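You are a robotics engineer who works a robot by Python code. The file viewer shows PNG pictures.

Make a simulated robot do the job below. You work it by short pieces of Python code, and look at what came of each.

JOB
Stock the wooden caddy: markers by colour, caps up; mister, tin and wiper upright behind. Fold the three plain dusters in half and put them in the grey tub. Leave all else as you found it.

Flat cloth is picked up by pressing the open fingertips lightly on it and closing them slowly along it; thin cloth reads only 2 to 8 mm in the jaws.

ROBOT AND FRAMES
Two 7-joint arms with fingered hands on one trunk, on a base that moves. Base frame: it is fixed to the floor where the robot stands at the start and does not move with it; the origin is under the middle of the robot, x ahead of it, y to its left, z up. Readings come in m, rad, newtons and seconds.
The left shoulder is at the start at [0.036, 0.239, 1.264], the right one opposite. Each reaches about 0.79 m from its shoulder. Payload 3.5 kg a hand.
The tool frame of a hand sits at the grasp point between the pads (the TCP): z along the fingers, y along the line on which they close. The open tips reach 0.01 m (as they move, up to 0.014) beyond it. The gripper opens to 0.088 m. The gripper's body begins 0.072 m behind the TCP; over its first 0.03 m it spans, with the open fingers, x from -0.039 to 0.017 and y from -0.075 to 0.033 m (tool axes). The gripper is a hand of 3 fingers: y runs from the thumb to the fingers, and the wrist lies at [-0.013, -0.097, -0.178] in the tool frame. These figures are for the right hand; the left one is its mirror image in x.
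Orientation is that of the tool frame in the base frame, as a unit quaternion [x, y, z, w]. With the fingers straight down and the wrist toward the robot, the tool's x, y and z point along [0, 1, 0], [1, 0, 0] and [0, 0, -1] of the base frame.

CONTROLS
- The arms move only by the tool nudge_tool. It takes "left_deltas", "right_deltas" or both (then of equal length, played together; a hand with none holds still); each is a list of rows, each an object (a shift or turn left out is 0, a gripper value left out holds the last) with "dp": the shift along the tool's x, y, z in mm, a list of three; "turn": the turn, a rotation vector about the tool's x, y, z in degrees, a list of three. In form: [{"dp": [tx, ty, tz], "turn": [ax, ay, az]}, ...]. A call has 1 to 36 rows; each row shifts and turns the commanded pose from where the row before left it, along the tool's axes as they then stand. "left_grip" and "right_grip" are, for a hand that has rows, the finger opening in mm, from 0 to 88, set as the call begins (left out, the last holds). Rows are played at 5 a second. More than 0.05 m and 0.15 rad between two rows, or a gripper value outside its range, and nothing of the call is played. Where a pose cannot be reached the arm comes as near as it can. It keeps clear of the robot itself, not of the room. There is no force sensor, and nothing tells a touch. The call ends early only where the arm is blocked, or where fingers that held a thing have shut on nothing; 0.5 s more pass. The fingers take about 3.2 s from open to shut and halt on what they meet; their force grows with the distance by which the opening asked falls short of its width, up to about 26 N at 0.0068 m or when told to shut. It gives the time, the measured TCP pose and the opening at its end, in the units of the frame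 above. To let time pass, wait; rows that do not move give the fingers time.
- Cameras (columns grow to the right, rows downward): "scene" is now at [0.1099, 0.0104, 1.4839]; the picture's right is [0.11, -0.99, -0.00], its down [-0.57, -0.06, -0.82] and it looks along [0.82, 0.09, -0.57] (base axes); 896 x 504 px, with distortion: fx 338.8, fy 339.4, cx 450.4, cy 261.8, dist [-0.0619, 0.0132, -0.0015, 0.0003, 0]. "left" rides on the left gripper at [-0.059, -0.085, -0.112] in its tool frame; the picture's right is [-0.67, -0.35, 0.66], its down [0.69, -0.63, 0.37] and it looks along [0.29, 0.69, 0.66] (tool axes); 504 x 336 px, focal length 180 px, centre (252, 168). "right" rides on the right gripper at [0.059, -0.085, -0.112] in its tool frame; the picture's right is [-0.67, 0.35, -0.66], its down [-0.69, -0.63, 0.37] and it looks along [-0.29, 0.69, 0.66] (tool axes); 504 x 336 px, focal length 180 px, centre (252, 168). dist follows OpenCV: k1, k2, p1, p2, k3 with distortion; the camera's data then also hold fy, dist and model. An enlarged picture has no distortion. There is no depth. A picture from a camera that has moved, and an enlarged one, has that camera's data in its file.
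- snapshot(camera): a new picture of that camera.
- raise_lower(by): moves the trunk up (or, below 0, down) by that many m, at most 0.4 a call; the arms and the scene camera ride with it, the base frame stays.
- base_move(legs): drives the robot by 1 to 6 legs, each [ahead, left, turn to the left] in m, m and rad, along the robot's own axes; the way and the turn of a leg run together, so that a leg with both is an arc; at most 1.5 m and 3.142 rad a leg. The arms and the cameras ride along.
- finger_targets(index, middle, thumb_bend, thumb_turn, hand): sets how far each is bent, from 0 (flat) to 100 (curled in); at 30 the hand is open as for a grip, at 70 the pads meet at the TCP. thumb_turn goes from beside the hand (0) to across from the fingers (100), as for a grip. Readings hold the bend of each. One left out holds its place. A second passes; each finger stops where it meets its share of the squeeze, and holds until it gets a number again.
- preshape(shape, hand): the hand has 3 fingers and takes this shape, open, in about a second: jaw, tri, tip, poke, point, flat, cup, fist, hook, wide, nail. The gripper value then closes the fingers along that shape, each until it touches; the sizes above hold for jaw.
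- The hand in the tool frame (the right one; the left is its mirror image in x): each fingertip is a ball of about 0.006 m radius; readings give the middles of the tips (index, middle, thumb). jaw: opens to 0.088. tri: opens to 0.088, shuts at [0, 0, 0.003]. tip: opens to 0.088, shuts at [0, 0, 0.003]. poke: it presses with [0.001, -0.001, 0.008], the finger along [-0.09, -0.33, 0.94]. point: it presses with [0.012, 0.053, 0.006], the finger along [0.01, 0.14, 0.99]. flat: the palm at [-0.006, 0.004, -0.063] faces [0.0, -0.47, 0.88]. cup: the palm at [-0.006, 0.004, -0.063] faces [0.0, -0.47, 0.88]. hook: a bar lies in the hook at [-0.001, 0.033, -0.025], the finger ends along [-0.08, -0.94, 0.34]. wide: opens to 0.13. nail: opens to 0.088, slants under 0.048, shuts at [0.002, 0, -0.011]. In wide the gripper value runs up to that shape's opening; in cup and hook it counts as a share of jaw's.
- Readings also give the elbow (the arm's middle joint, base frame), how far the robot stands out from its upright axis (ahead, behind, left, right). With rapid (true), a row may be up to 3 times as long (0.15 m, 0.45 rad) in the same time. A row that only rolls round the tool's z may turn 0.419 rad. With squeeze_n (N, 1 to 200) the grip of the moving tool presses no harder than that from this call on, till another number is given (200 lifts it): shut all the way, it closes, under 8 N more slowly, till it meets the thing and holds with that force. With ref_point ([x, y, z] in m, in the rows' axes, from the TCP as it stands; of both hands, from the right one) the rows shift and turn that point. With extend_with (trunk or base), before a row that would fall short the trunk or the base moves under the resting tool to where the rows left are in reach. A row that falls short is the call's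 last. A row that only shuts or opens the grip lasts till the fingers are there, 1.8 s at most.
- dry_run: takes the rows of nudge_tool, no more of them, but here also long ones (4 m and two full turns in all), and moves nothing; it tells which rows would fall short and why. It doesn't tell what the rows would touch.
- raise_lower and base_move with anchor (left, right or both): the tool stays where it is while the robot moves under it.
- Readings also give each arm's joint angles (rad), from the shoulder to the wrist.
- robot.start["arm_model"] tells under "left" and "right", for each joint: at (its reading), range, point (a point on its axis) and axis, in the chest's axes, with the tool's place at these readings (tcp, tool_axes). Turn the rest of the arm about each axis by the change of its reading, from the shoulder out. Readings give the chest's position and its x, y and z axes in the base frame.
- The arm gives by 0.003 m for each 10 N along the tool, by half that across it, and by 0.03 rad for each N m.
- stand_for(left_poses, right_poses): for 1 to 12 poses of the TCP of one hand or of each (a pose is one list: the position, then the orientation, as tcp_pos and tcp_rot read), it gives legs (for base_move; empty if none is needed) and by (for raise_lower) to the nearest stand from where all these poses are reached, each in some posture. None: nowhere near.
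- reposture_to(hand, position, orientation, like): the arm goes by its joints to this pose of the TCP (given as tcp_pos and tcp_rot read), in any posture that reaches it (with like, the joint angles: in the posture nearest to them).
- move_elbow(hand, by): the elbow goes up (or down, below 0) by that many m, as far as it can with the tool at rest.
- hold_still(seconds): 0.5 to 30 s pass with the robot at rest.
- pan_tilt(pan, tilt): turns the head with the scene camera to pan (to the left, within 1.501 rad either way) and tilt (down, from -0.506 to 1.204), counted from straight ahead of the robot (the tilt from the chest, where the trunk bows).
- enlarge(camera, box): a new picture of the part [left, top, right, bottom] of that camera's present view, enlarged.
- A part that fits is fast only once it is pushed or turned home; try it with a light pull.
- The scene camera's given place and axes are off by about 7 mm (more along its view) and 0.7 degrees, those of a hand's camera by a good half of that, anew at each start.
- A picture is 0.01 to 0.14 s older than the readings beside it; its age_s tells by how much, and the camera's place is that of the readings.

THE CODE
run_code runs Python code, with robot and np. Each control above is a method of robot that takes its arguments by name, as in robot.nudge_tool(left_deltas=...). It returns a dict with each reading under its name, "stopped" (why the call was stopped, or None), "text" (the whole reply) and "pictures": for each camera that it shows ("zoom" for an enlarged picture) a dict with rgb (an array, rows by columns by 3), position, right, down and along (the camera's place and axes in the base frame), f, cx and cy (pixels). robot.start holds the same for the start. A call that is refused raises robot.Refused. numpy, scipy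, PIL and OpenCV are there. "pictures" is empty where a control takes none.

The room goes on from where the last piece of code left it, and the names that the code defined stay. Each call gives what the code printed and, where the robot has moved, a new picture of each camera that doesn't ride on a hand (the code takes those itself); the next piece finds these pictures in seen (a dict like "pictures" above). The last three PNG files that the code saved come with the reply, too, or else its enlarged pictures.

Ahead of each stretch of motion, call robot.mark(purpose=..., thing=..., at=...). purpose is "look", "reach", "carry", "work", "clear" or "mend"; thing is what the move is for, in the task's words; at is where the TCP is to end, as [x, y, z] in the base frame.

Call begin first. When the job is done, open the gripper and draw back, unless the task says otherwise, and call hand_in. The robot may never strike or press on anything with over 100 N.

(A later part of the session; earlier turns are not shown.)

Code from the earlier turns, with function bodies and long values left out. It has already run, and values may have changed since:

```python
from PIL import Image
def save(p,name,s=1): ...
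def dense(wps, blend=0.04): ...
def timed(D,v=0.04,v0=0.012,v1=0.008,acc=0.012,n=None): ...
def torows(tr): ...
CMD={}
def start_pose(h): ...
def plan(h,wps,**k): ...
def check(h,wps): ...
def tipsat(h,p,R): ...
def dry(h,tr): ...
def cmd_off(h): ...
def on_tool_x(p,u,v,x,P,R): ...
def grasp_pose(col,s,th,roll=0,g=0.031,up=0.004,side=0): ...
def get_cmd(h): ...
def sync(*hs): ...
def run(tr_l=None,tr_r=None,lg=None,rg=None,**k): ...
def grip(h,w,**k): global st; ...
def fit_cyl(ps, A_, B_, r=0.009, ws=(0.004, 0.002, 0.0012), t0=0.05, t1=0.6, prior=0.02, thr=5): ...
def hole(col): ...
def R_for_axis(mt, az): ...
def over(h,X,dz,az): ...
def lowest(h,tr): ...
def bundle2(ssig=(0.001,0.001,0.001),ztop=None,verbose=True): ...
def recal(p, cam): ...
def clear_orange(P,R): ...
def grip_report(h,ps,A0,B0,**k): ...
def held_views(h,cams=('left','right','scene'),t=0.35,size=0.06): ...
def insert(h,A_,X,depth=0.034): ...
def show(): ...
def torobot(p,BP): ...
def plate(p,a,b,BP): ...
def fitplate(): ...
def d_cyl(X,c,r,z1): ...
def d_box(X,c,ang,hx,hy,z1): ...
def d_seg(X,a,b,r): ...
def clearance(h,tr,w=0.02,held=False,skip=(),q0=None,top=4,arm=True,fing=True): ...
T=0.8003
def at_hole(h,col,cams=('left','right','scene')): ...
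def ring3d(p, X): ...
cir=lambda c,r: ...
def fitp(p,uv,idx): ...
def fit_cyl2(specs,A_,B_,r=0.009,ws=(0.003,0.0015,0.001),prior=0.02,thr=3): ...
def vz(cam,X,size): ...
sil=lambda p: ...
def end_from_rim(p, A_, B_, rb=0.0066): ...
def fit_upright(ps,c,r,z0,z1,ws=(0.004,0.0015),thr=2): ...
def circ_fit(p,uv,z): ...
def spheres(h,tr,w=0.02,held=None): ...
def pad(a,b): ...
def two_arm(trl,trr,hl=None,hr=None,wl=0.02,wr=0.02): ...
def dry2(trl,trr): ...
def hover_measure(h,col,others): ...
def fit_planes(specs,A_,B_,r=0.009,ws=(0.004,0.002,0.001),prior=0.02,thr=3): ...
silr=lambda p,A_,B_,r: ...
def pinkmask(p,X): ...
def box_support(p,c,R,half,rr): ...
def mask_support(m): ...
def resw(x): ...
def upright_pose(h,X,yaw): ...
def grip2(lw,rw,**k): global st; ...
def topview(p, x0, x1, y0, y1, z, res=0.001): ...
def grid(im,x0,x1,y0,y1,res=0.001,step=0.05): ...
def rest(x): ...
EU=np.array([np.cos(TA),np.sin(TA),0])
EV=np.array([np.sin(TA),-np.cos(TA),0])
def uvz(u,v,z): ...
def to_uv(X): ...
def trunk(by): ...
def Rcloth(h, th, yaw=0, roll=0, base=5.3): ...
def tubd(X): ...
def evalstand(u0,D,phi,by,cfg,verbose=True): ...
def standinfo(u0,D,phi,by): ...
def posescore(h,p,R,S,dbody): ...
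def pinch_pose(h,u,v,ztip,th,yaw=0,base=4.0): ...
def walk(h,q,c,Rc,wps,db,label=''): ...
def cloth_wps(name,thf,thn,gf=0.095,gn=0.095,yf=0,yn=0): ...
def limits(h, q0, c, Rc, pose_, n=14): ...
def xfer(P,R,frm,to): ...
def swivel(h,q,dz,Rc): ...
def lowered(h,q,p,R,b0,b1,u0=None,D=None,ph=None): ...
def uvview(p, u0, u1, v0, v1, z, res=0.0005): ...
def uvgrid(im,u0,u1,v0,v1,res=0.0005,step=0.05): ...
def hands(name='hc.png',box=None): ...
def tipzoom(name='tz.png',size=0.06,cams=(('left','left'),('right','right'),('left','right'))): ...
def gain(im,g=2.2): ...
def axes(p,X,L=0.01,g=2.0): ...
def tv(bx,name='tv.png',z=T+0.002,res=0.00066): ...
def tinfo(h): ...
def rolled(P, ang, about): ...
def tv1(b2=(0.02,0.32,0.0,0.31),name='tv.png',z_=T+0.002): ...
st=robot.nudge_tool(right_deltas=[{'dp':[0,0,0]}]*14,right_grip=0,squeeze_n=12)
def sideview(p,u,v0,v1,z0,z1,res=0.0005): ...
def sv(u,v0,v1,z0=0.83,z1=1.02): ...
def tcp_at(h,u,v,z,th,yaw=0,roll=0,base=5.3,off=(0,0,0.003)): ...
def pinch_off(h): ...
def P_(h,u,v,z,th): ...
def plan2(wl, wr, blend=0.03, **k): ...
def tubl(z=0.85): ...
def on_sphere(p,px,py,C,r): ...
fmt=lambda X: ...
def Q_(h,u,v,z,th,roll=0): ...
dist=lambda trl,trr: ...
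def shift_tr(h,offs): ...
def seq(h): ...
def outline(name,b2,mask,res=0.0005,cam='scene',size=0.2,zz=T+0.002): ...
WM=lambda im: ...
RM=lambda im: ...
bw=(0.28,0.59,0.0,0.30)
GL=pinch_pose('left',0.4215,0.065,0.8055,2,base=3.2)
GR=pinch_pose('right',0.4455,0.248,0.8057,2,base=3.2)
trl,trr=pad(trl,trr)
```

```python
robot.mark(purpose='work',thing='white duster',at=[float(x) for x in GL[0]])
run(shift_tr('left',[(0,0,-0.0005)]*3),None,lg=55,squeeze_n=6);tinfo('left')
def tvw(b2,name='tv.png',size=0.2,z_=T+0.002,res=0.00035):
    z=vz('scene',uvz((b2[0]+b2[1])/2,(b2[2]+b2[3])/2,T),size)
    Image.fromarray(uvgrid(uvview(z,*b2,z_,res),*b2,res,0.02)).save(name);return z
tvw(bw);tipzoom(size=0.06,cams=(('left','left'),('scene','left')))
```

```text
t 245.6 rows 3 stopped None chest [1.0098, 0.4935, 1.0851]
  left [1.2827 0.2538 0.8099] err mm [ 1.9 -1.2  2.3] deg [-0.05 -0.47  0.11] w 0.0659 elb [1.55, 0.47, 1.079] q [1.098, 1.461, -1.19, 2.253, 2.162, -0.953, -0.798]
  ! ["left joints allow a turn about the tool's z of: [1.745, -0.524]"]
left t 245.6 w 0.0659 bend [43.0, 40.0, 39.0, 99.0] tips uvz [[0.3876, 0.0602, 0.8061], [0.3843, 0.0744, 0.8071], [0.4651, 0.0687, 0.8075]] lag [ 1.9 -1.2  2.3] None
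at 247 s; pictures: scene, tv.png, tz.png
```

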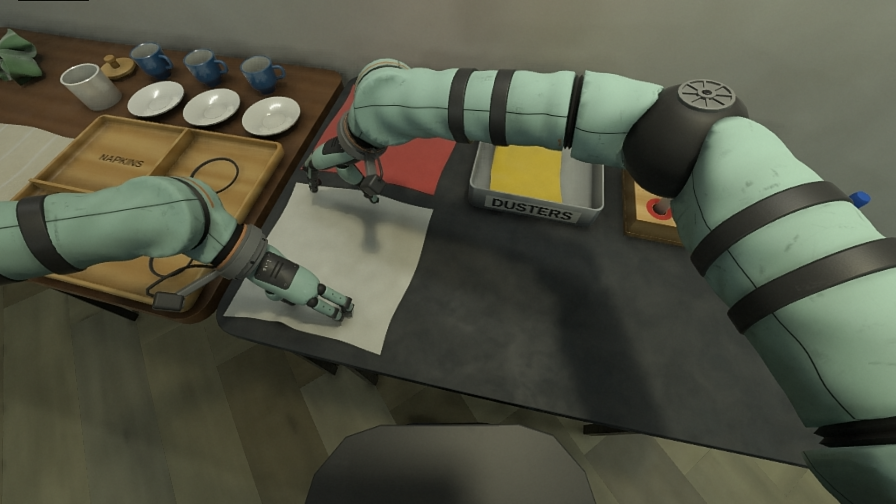

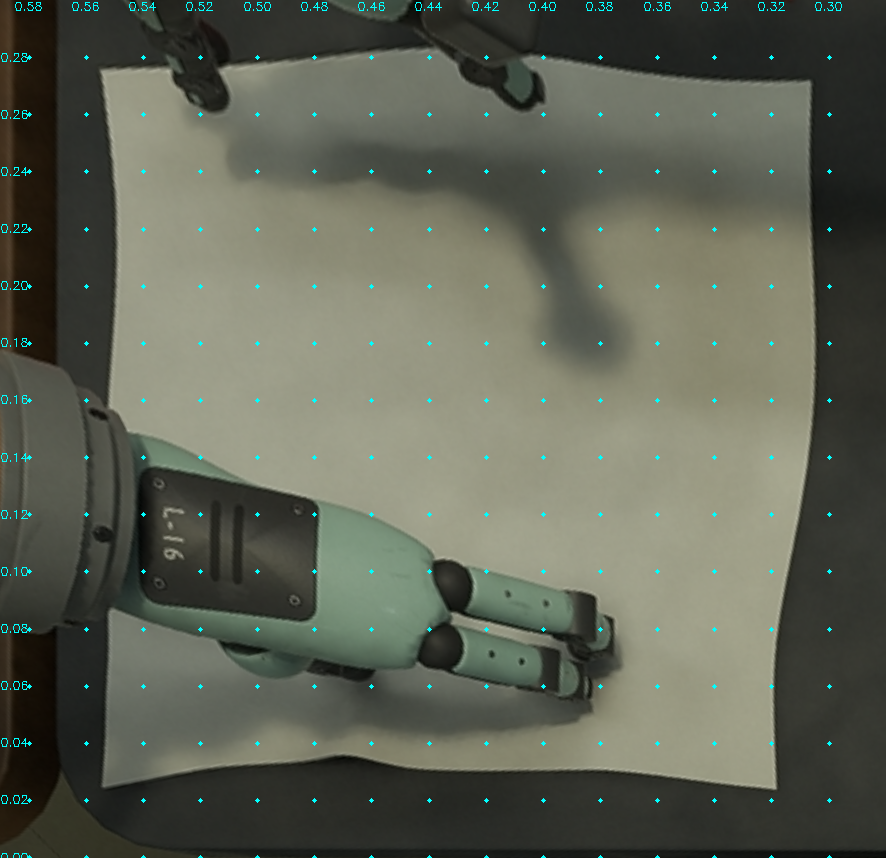

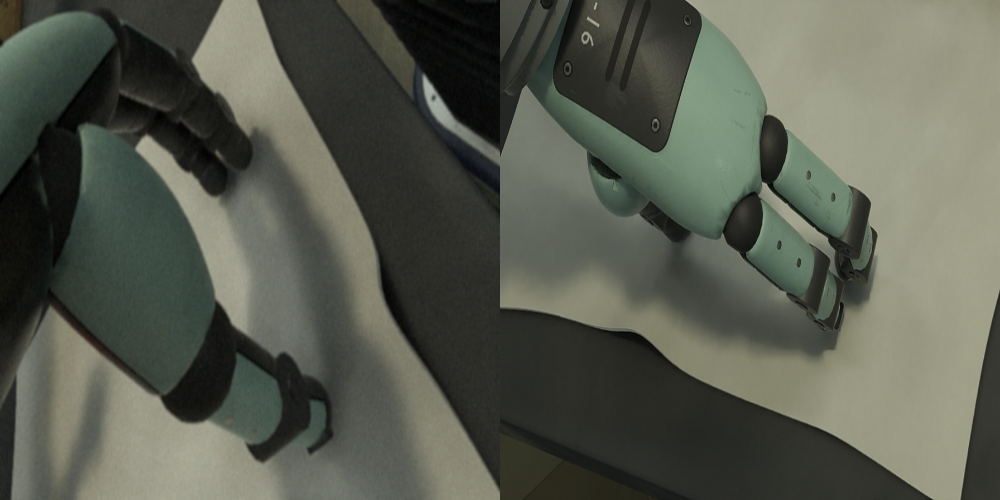

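```python
st=robot.nudge_tool(left_deltas=[{'dp':[0,0,0]}]*6,left_grip=30,squeeze_n=7.5);tinfo('left')
tvw(bw);tipzoom(size=0.06,cams=(('left','left'),('scene','left')))
```

```text
left t 250.2 w 0.0342 bend [59.0, 55.0, 54.0, 100.0] tips uvz [[0.4048, 0.0607, 0.808], [0.401, 0.0744, 0.8082], [0.4477, 0.0681, 0.8083]] lag [ 2.5 -1.3  2.8] None
at 251 s; pictures: scene, tv.png, tz.png
```

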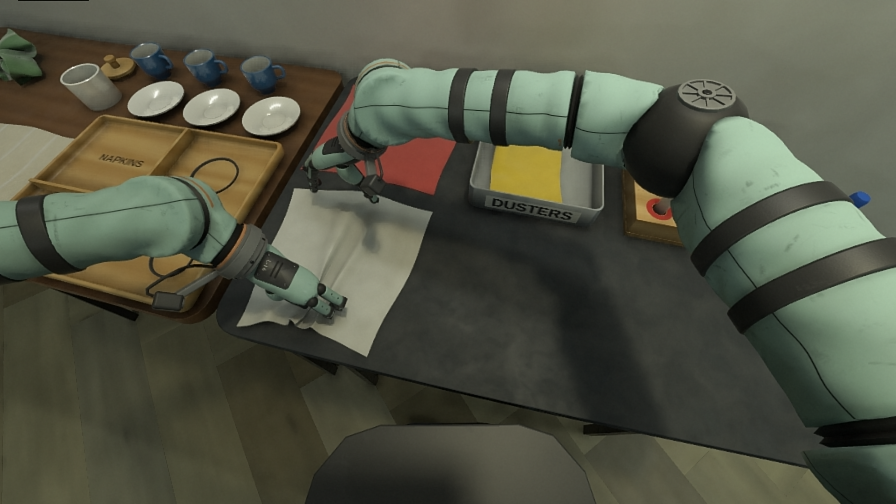

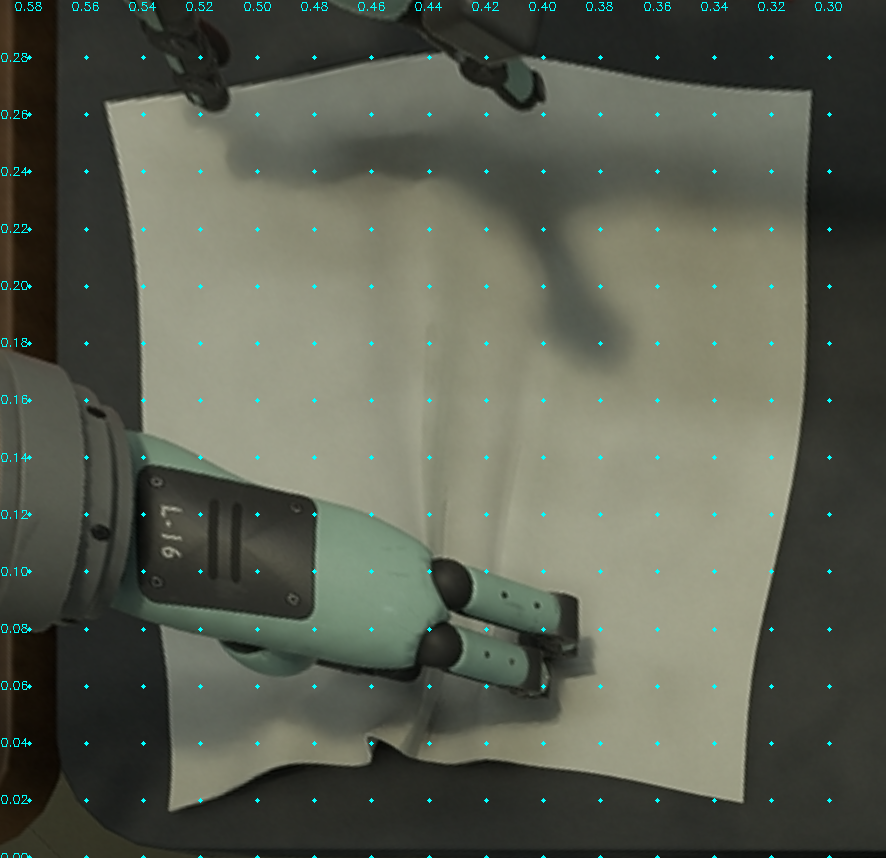

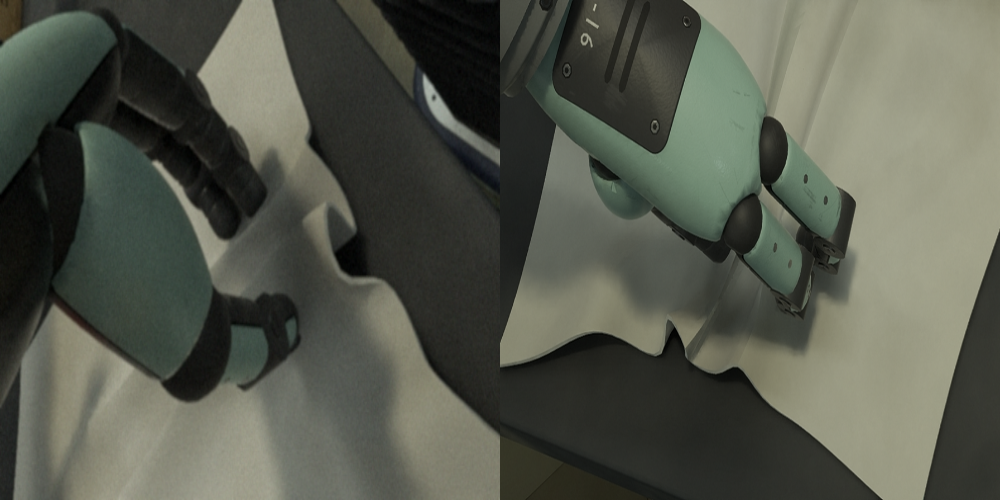

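```python
zb=vz('left',uvz(0.43,0.062,0.81),0.03);Image.fromarray(gain(zb['rgb'],1.7)).resize((1008,672),Image.LANCZOS).save('b.png')
zc=vz('right',uvz(0.43,0.12,0.81),0.08);Image.fromarray(gain(zc['rgb'],1.2)).resize((1008,672),Image.LANCZOS).save('c.png')
zd=vz('scene',uvz(0.43,0.07,0.81),0.05);Image.fromarray(gain(zd['rgb'],1.5)).save('a.png')
```

```text
at 254 s; pictures: b.png, c.png, a.png
```

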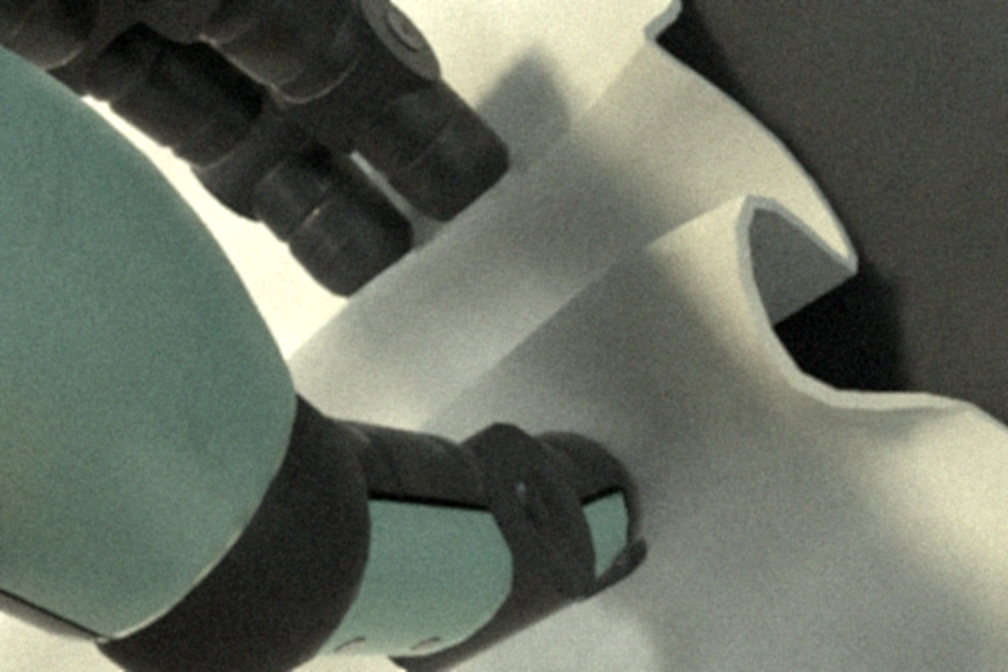

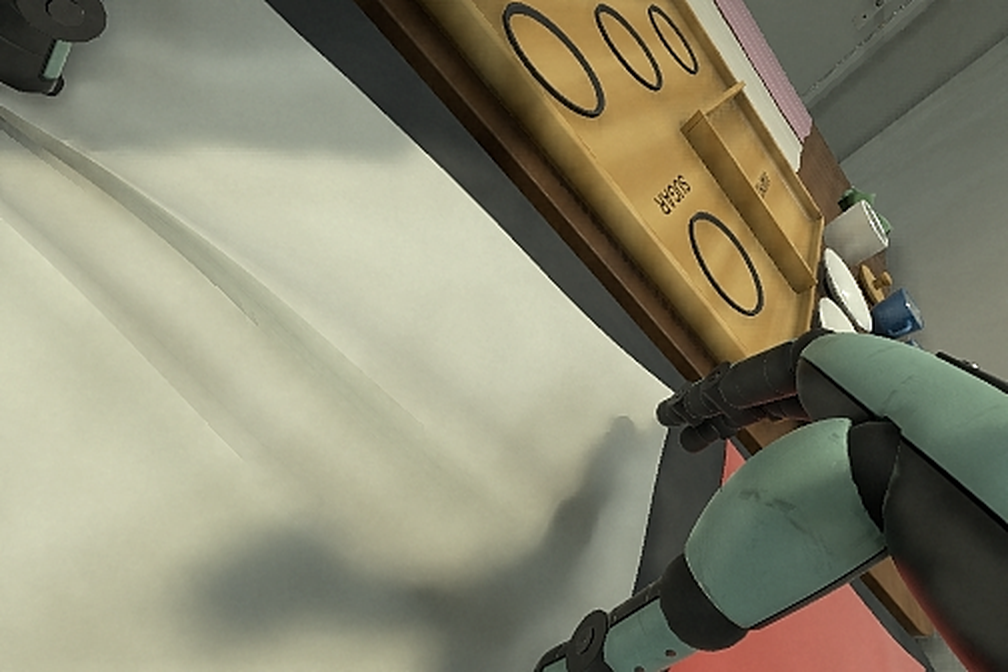

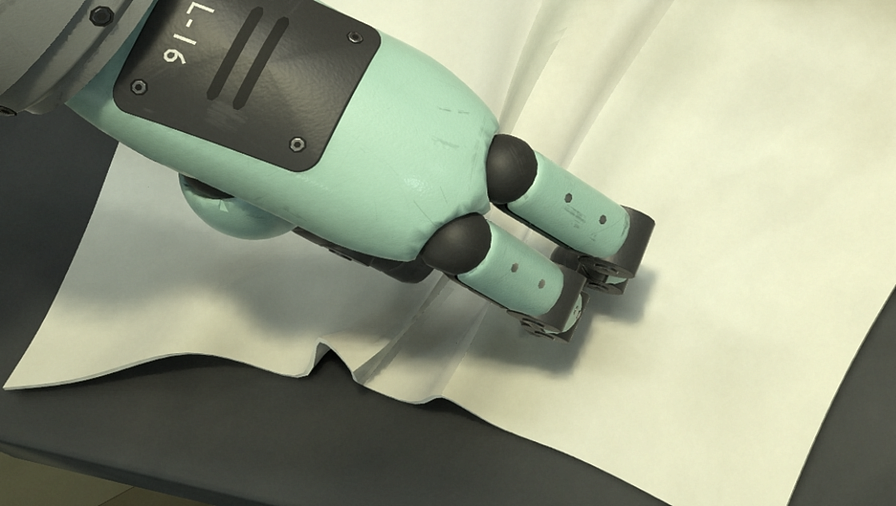

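```python
st=robot.nudge_tool(left_deltas=[{'dp':[0,0,0]}]*7,left_grip=0,squeeze_n=12);tinfo('left');print(st['left_fingertips'])
tvw(bw);tipzoom(size=0.04,cams=(('left','left'),('scene','left')))
```

```text
left t 258.2 w 0.0128 bend [70.0, 66.0, 65.0, 100.0] tips uvz [[0.4146, 0.0606, 0.8072], [0.4101, 0.0745, 0.8086], [0.4304, 0.0669, 0.8081]] lag [ 1.1 -1.2  1.7] None
[[-0.0054, 0.0081, 0.0021], [0.0087, 0.0122, 0.0013], [0.0004, -0.0079, 0.001]]
at 259 s; pictures: scene, tv.png, tz.png
```

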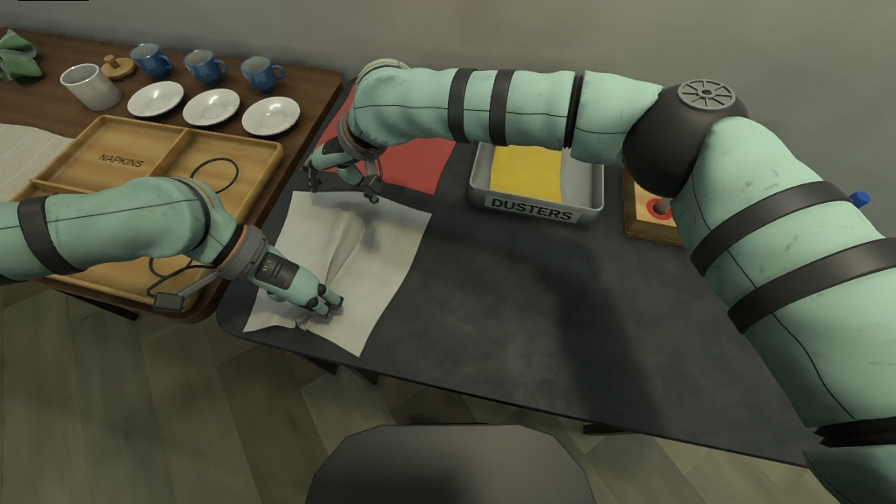

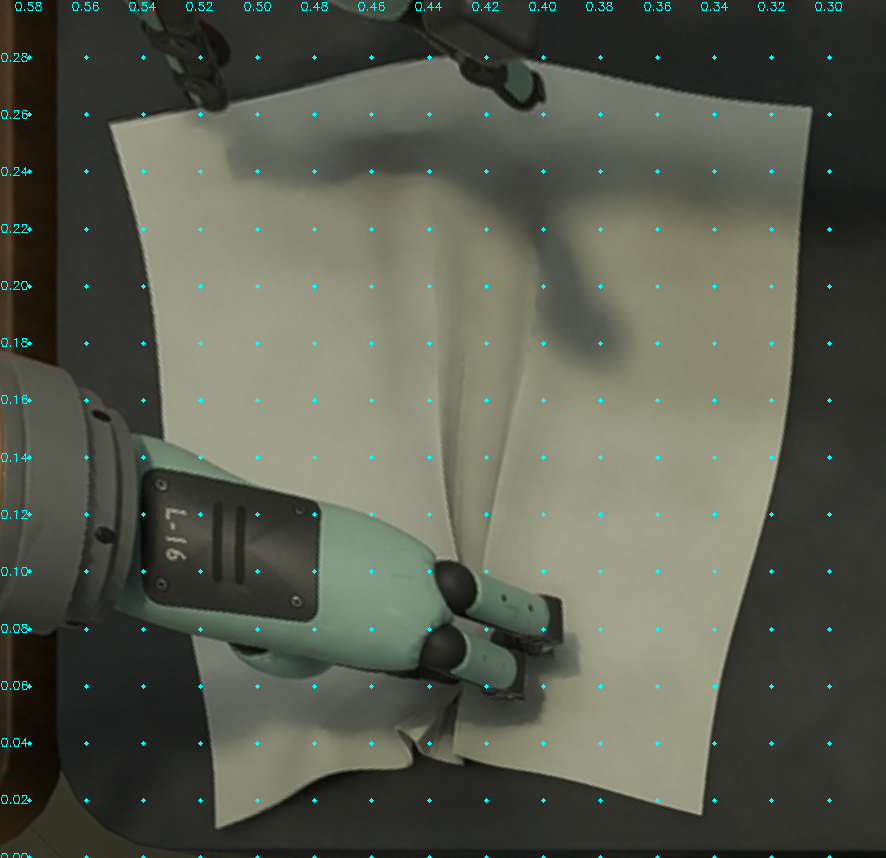

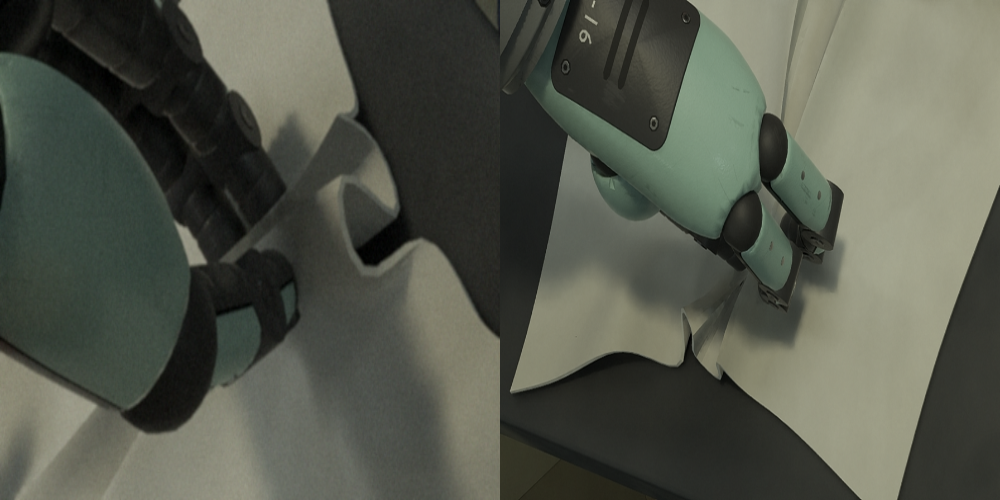

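```python
tinfo('left')
G0=pinch_pose('right',0.4525,0.243,0.8064,2,base=4.0);GR=rolled(G0,-1.0,[0,0,0.003]);print(tipsat('right',*GR)[:,2])
trr=plan('right',[(GR[0]+[0,0,0.012],GR[1]),GR],v1=0.003,v0=0.008,blend=0.01)
clearance('right',trr,0.088);two_arm([CMD['left']]*2,trr,wr=0.088)
robot.mark(purpose='reach',thing='white duster',at=[float(x) for x in GR[0]])
run(None,trr);tinfo('right')
robot.mark(purpose='work',thing='white duster',at=[float(x) for x in GR[0]])
st=robot.nudge_tool(right_deltas=[{'dp':[0,0,0]}]*8,right_grip=45,squeeze_n=7.5);tinfo('right');tinfo('left')
tvw(bw);tipzoom(size=0.06,cams=(('right','right'),('left','right'),('scene','right')))
```

```text
left t 258.2 w 0.0128 bend [70.0, 66.0, 65.0, 100.0] tips uvz [[0.4146, 0.0606, 0.8072], [0.4101, 0.0745, 0.8086], [0.4304, 0.0669, 0.8081]] lag [ 1.1 -1.2  1.7] None
[0.8093 0.8085 0.807 ]
right rows 4 ikerr 0.000 marg 0.65 [('table', -2, 'ttip', 4), ('tray', 79, 'mDIP', 3), ('tub', 109, 'fore', 4), ('m_red', 134, 'elbow', 4)]
arm-arm mm 88 row 4 of 4
t 260.3 rows 4 stopped None chest [1.0095, 0.4937, 1.0851]
  right [1.3273 0.0803 0.81  ] err mm [-0.6 -0.3  1. ] deg [ 0.04  0.38 -0.19] w 0.0806 elb [0.943, 0.099, 1.046] q [1.663, 0.258, -1.44, 1.164, 1.731, -0.798, 0.113]
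  ! ["right joints allow a turn about the tool's z of: [1.571, -0.698]"]
right t 260.3 w 0.0806 bend [31.0, 30.0, 35.0, 97.0] tips uvz [[0.5013, 0.2389, 0.8099], [0.5018, 0.2542, 0.8091], [0.4008, 0.2431, 0.8069]] lag [-0.6 -0.3  1. ] None
right t 264.2 w 0.039 bend [60.0, 59.0, 48.0, 100.0] tips uvz [[0.4697, 0.2378, 0.8086], [0.4705, 0.2524, 0.8093], [0.4182, 0.2416, 0.8079]] lag [-0.6 -0.1  2.2] None
left t 264.2 w 0.0109 bend [70.0, 67.0, 66.0, 100.0] tips uvz [[0.4145, 0.0604, 0.8076], [0.4111, 0.0756, 0.8081], [0.4296, 0.0672, 0.8076]] lag [ 0.9 -1.   2.1] None
at 264 s; pictures: scene, tv.png, tz.png
```

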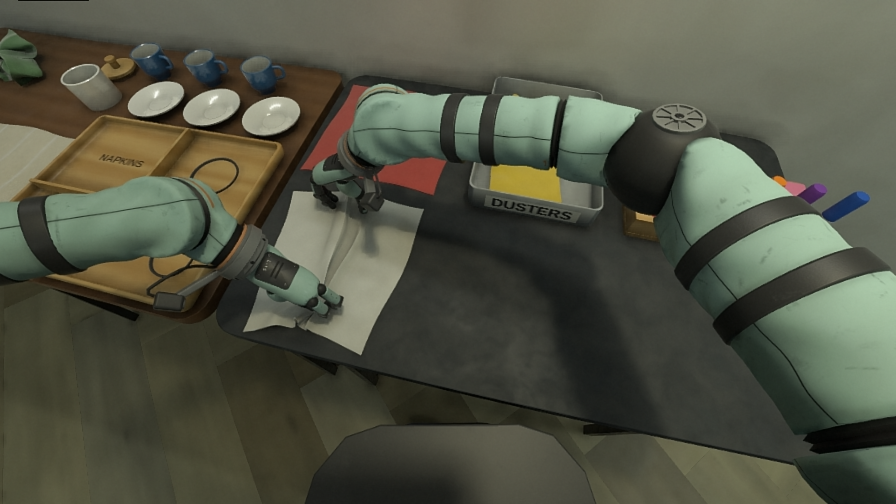

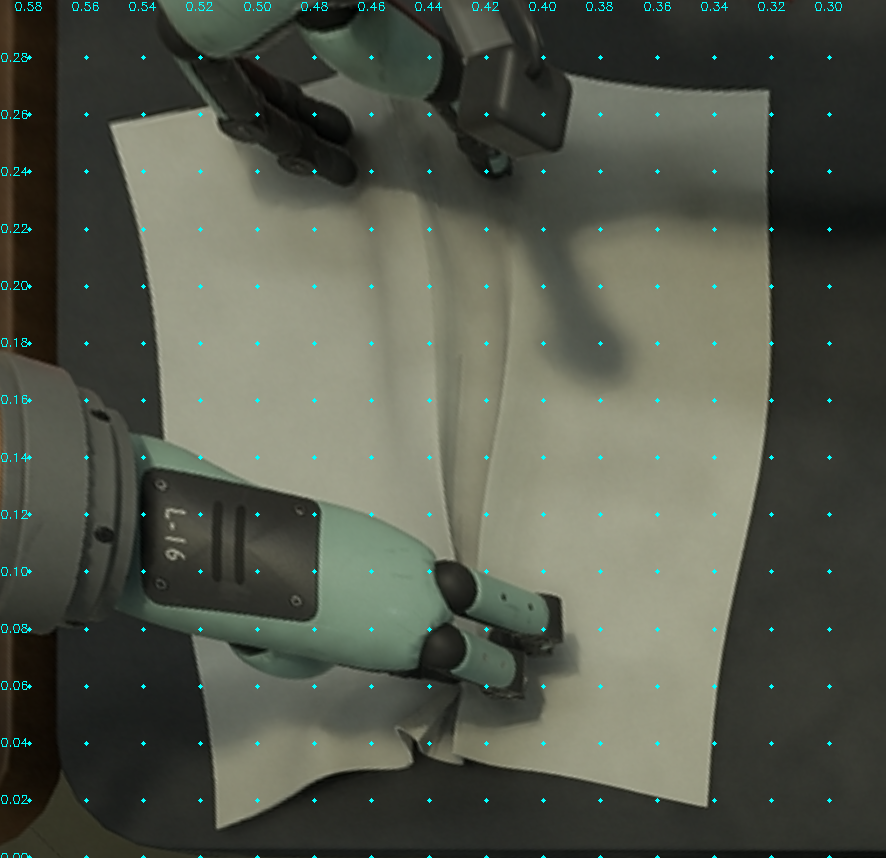

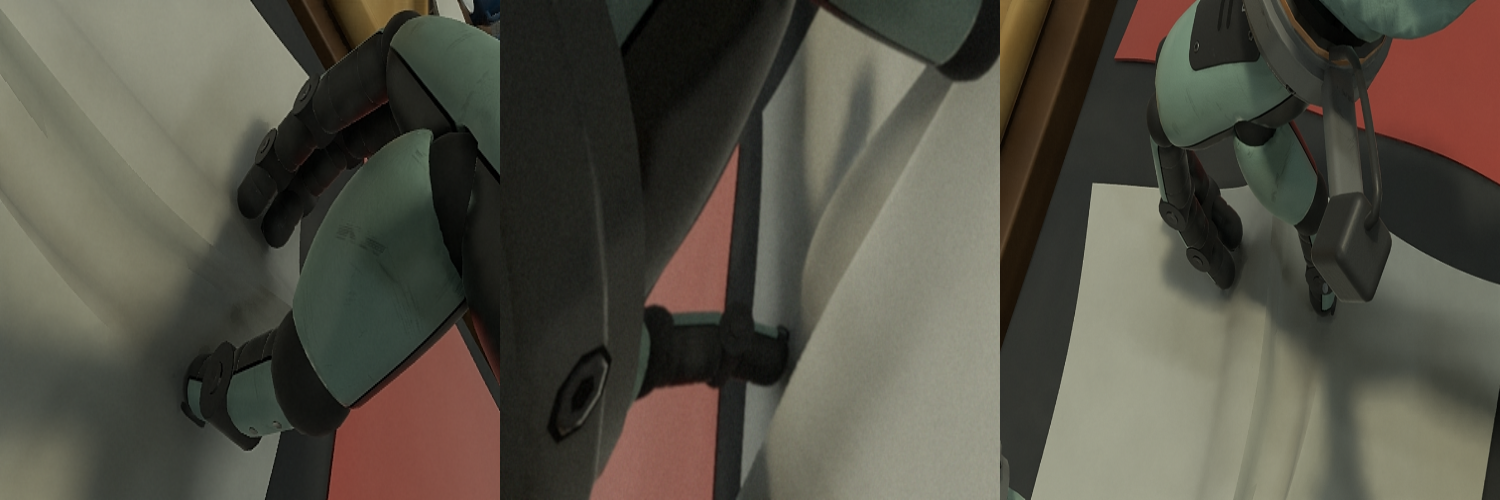

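```python
st=robot.nudge_tool(right_deltas=[{'dp':[0,0,-0.4]}],squeeze_n=14);CMD['right']=(CMD['right'][0]+CMD['right'][1]@[0,0,-0.0004],CMD['right'][1])
st=robot.finger_targets(thumb_bend=66,hand='right');tinfo('right')
tvw(bw);tipzoom(size=0.05,cams=(('right','right'),('left','right'),('scene','right')))
```

```text
right t 265.8 w 0.0259 bend [60.0, 58.0, 62.0, 100.0] tips uvz [[0.4682, 0.238, 0.8102], [0.4689, 0.253, 0.8107], [0.4268, 0.2416, 0.8082]] lag [-2.1 -0.4  3.5] None
at 266 s; pictures: scene, tv.png, tz.png
```

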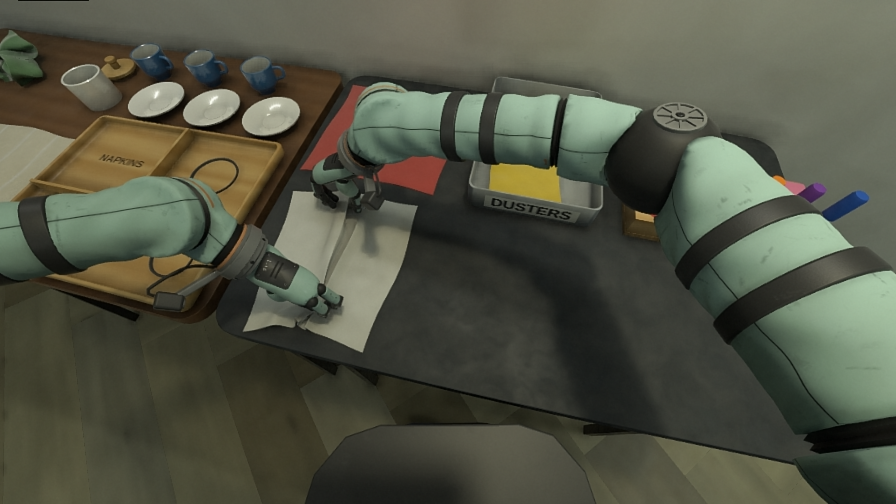

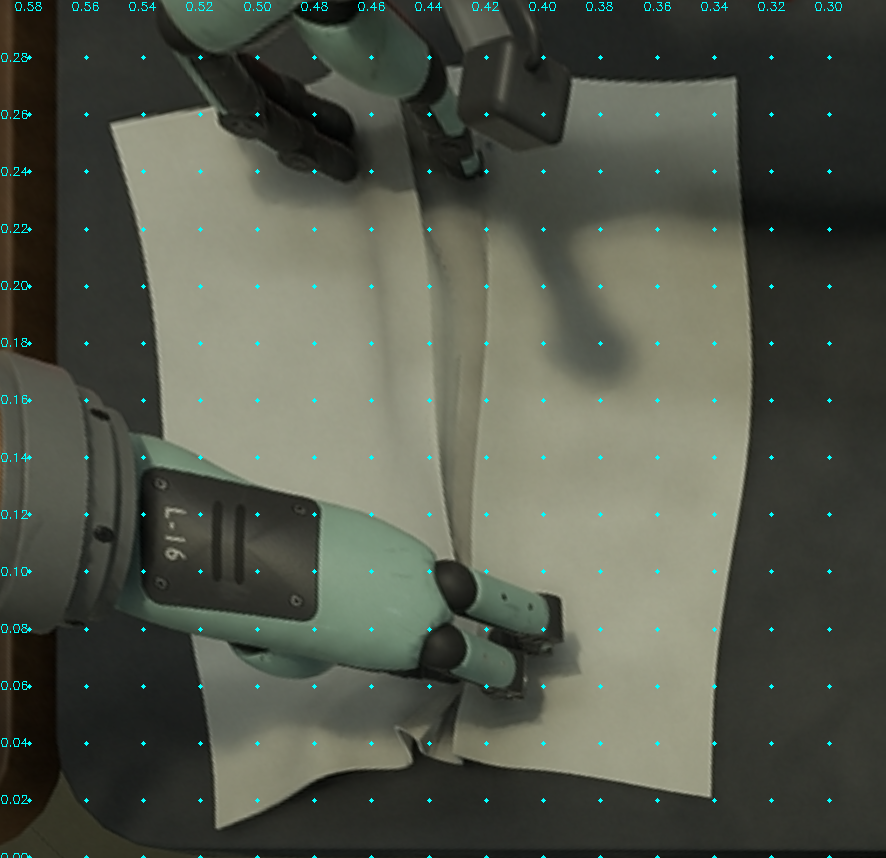

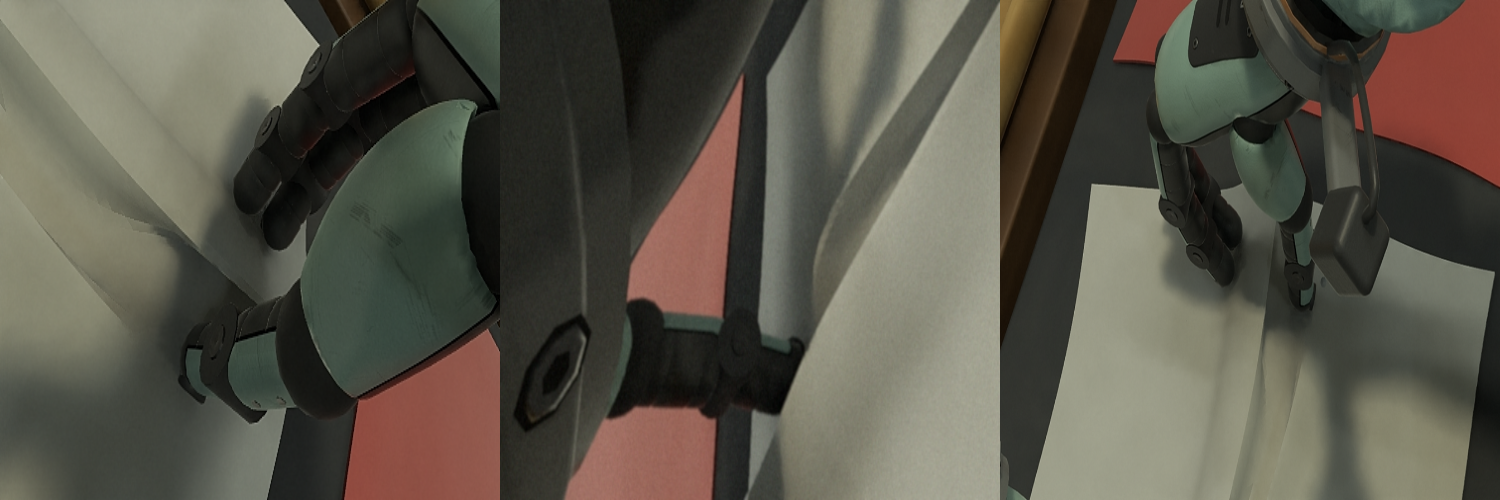

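```python
run(None,shift_tr('right',[(0,0,0.0006)]*7),rg=0,squeeze_n=14);tinfo('right');tinfo('left');print(st['right_fingertips'])
tvw(bw);tipzoom(size=0.04,cams=(('right','right'),('left','right'),('scene','right')))
```

```text
t 269.1 rows 7 stopped None chest [1.0094, 0.4936, 1.0851]
  right [1.3276 0.0805 0.811 ] err mm [-0.3 -0.1  1. ] deg [ 0.04  0.38 -0.19] w 0.0 elb [0.943, 0.099, 1.047] q [1.665, 0.258, -1.438, 1.164, 1.733, -0.798, 0.115]
  ! ["right joints allow a turn about the tool's z of: [1.571, -0.698]"]
right t 269.1 w 0.0 bend [72.0, 73.0, 68.0, 100.0] tips uvz [[0.449, 0.2372, 0.8087], [0.4476, 0.2511, 0.8087], [0.4445, 0.2448, 0.8082]] lag [-0.3 -0.1  1. ] None
left t 269.1 w 0.0109 bend [70.0, 67.0, 66.0, 100.0] tips uvz [[0.4146, 0.0604, 0.8076], [0.4112, 0.0756, 0.8081], [0.4297, 0.0672, 0.8076]] lag [ 1.  -1.   2.1] None
[[0.0058, -0.0033, 0.002], [-0.0081, -0.0044, 0.0024], [-0.0019, -0.0076, 0.0026]]
at 269 s; pictures: scene, tv.png, tz.png
```

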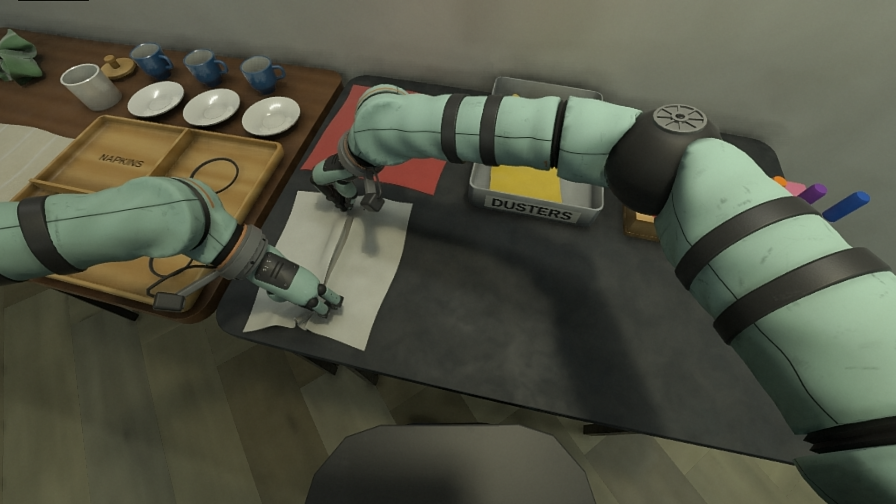

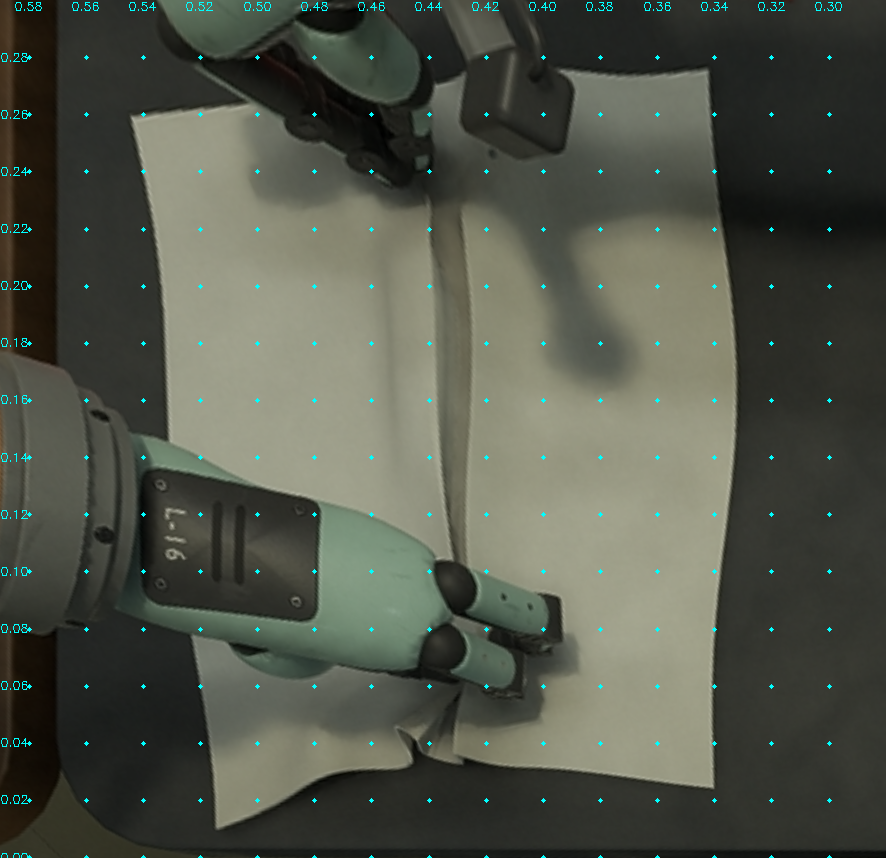

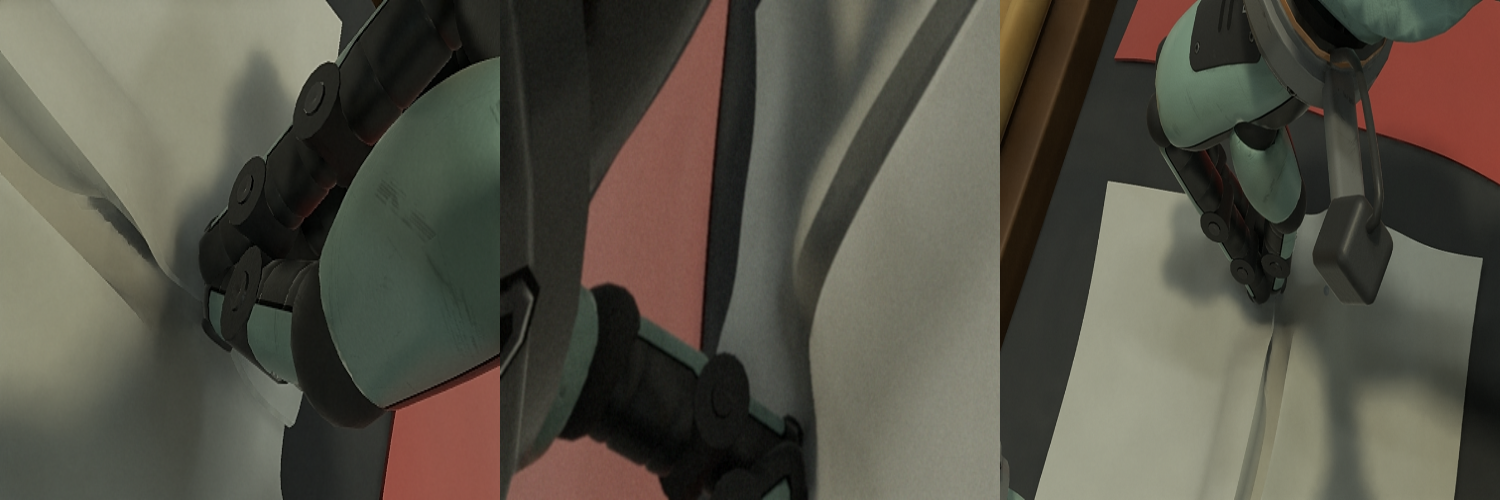

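```python
robot.mark(purpose='mend',thing='white duster',at=[float(x) for x in CMD['right'][0]+[0,0,0.03]])
run(None,shift_tr('right',[(0,0,0.006),(-0.001,-0.002,0.016),(-0.003,-0.006,0.025),(-0.004,-0.010,0.029),(-0.004,-0.012,0.030)]),rg=50);tinfo('right')
tvw(bw);tipzoom(size=0.06,cams=(('right','right'),('left','right'),('scene','right')))
zc=vz('right',uvz(0.44,0.24,0.81),0.05);Image.fromarray(gain(zc['rgb'],1.6)).resize((1008,672),Image.LANCZOS).save('c.png')
```

```text
t 270.4 rows 5 stopped None chest [1.0096, 0.4935, 1.0851]
  right [1.3229 0.0921 0.8403] err mm [ 0.1 -0.1  0.3] deg [ 0.04  0.38 -0.19] w 0.049 elb [0.935, 0.092, 1.068] q [1.719, 0.311, -1.436, 1.276, 1.719, -0.827, 0.227]
  ! ["right joints allow a turn about the tool's z of: [1.222, -0.873]"]
right t 270.4 w 0.049 bend [47.0, 47.0, 49.0, 100.0] tips uvz [[0.4796, 0.2271, 0.8371], [0.4801, 0.2411, 0.838], [0.4168, 0.2307, 0.8369]] lag [ 0.1 -0.1  0.3] None
at 270 s; pictures: scene, tv.png, tz.png, c.png
```

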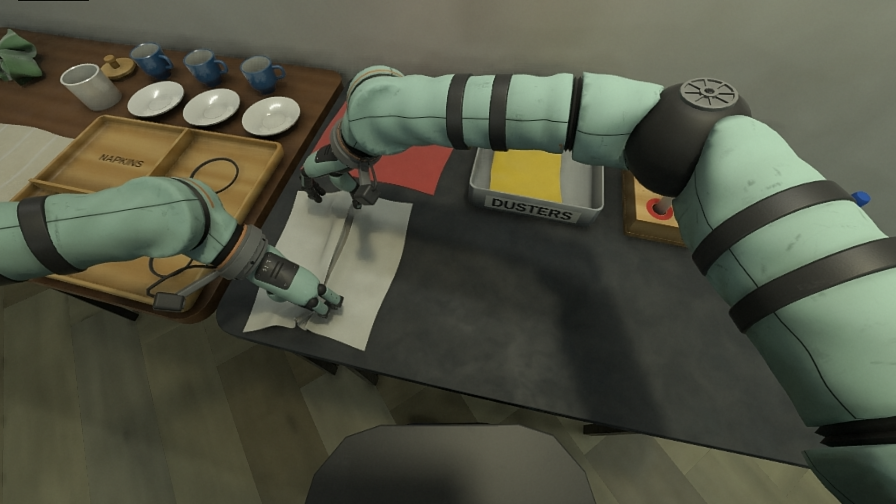

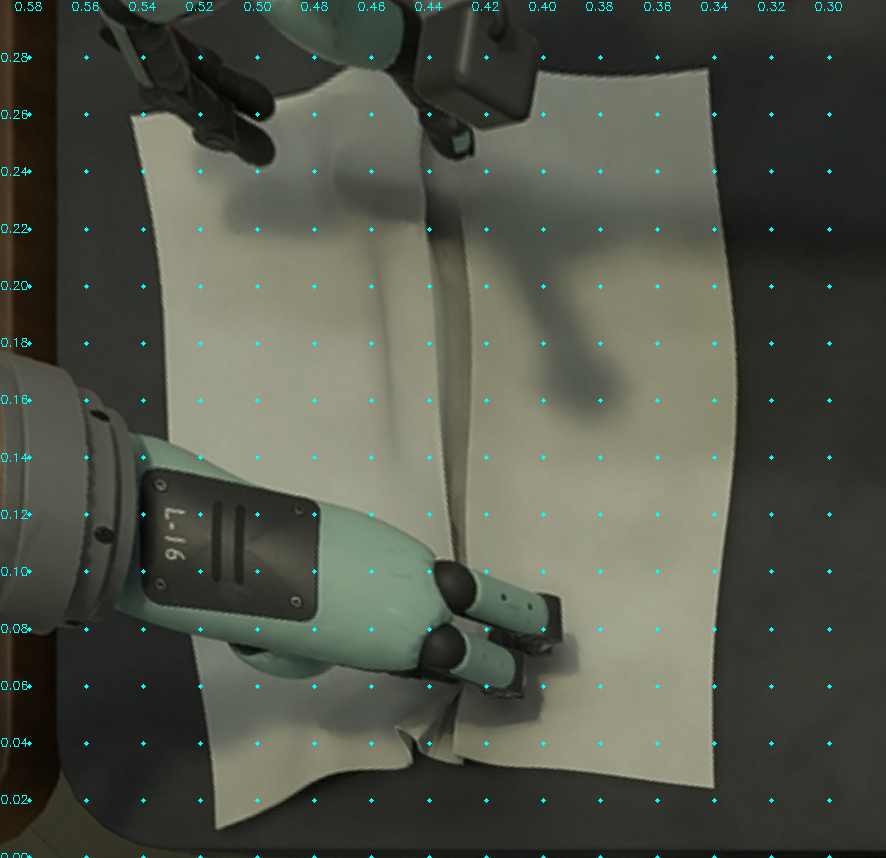

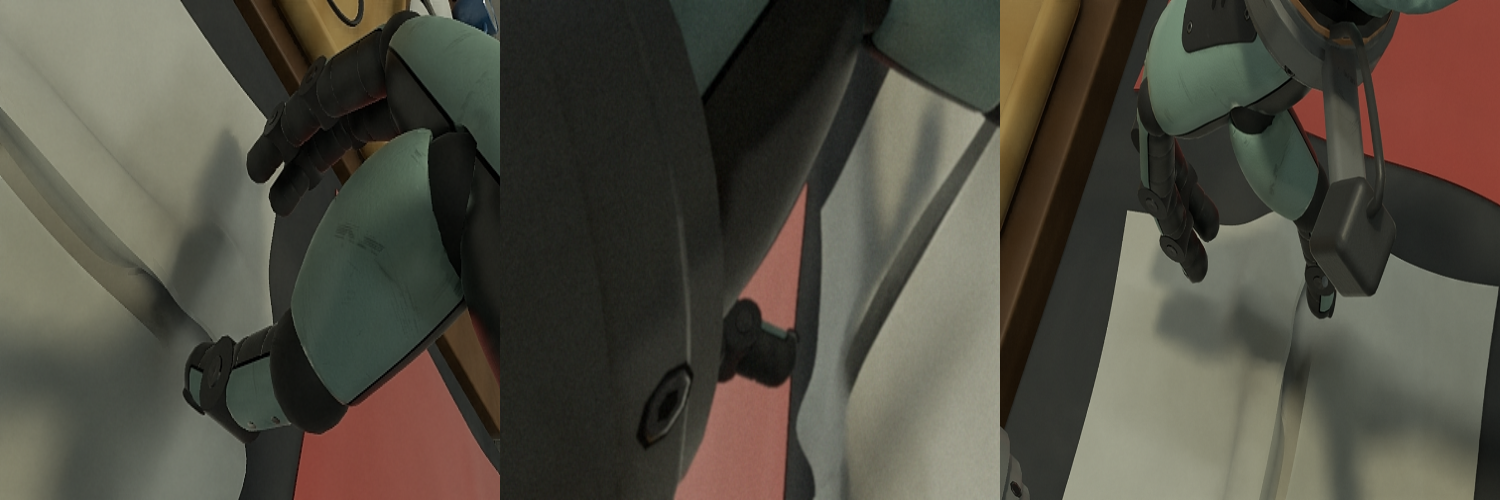

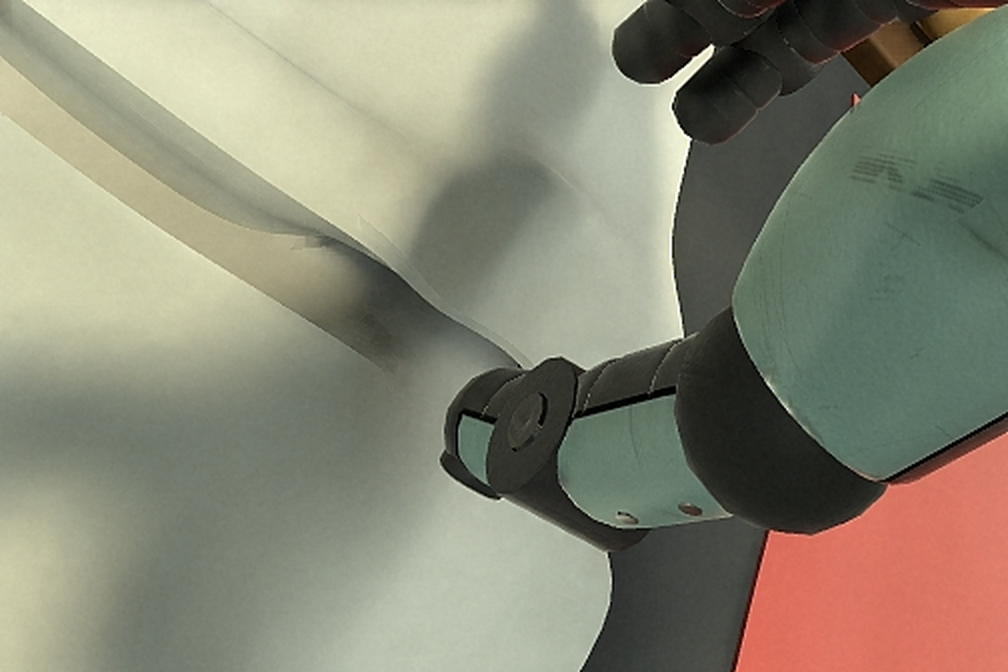

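```python
GR=pinch_pose('right',0.4465,0.224,0.8060,2,base=4.0)
trr=plan('right',[(GR[0]+[0,0,0.016],GR[1]),GR],v1=0.003,v0=0.008,blend=0.01)
clearance('right',trr,0.062);two_arm([CMD['left']]*2,trr,wr=0.062)
robot.mark(purpose='mend',thing='white duster',at=[float(x) for x in GR[0]])
run(None,trr,rg=62);tinfo('right')
robot.mark(purpose='work',thing='white duster',at=[float(x) for x in GR[0]])
st=robot.nudge_tool(right_deltas=[{'dp':[0,0,0]}]*6,right_grip=22,squeeze_n=12);tinfo('right')
tvw(bw);tipzoom(size=0.045,cams=(('right','right'),('left','right'),('scene','right')))
```

```text
right rows 4 ikerr 0.000 marg 0.68 [('table', -2, 'ttip', 4), ('tray', 90, 'mPIP', 1), ('tub', 116, 'fore', 4), ('m_red', 132, 'elbow', 4)]
arm-arm mm 76 row 4 of 4
t 271.5 rows 4 stopped None chest [1.0094, 0.494, 1.0854]
  right [1.3204 0.0987 0.8107] err mm [ 0.2 -0.3  2.1] deg [ 0.01 -0.05 -0.16] w 0.0602 elb [0.938, 0.095, 1.056] q [1.689, 0.286, -1.487, 1.265, 1.669, -0.775, 0.236]
  ! ["right joints allow a turn about the tool's z of: [1.571, -0.873]"]
right t 271.5 w 0.0602 bend [42.0, 42.0, 44.0, 99.0] tips uvz [[0.4842, 0.2206, 0.8068], [0.4838, 0.2338, 0.8088], [0.4089, 0.2234, 0.8075]] lag [ 0.2 -0.3  2.1] None
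right t 273.6 w 0.0141 bend [68.0, 66.0, 63.0, 100.0] tips uvz [[0.4568, 0.2197, 0.8089], [0.4581, 0.2336, 0.8082], [0.4354, 0.2227, 0.8076]] lag [ 0.6 -0.   1.8] None
at 274 s; pictures: scene, tv.png, tz.png
```

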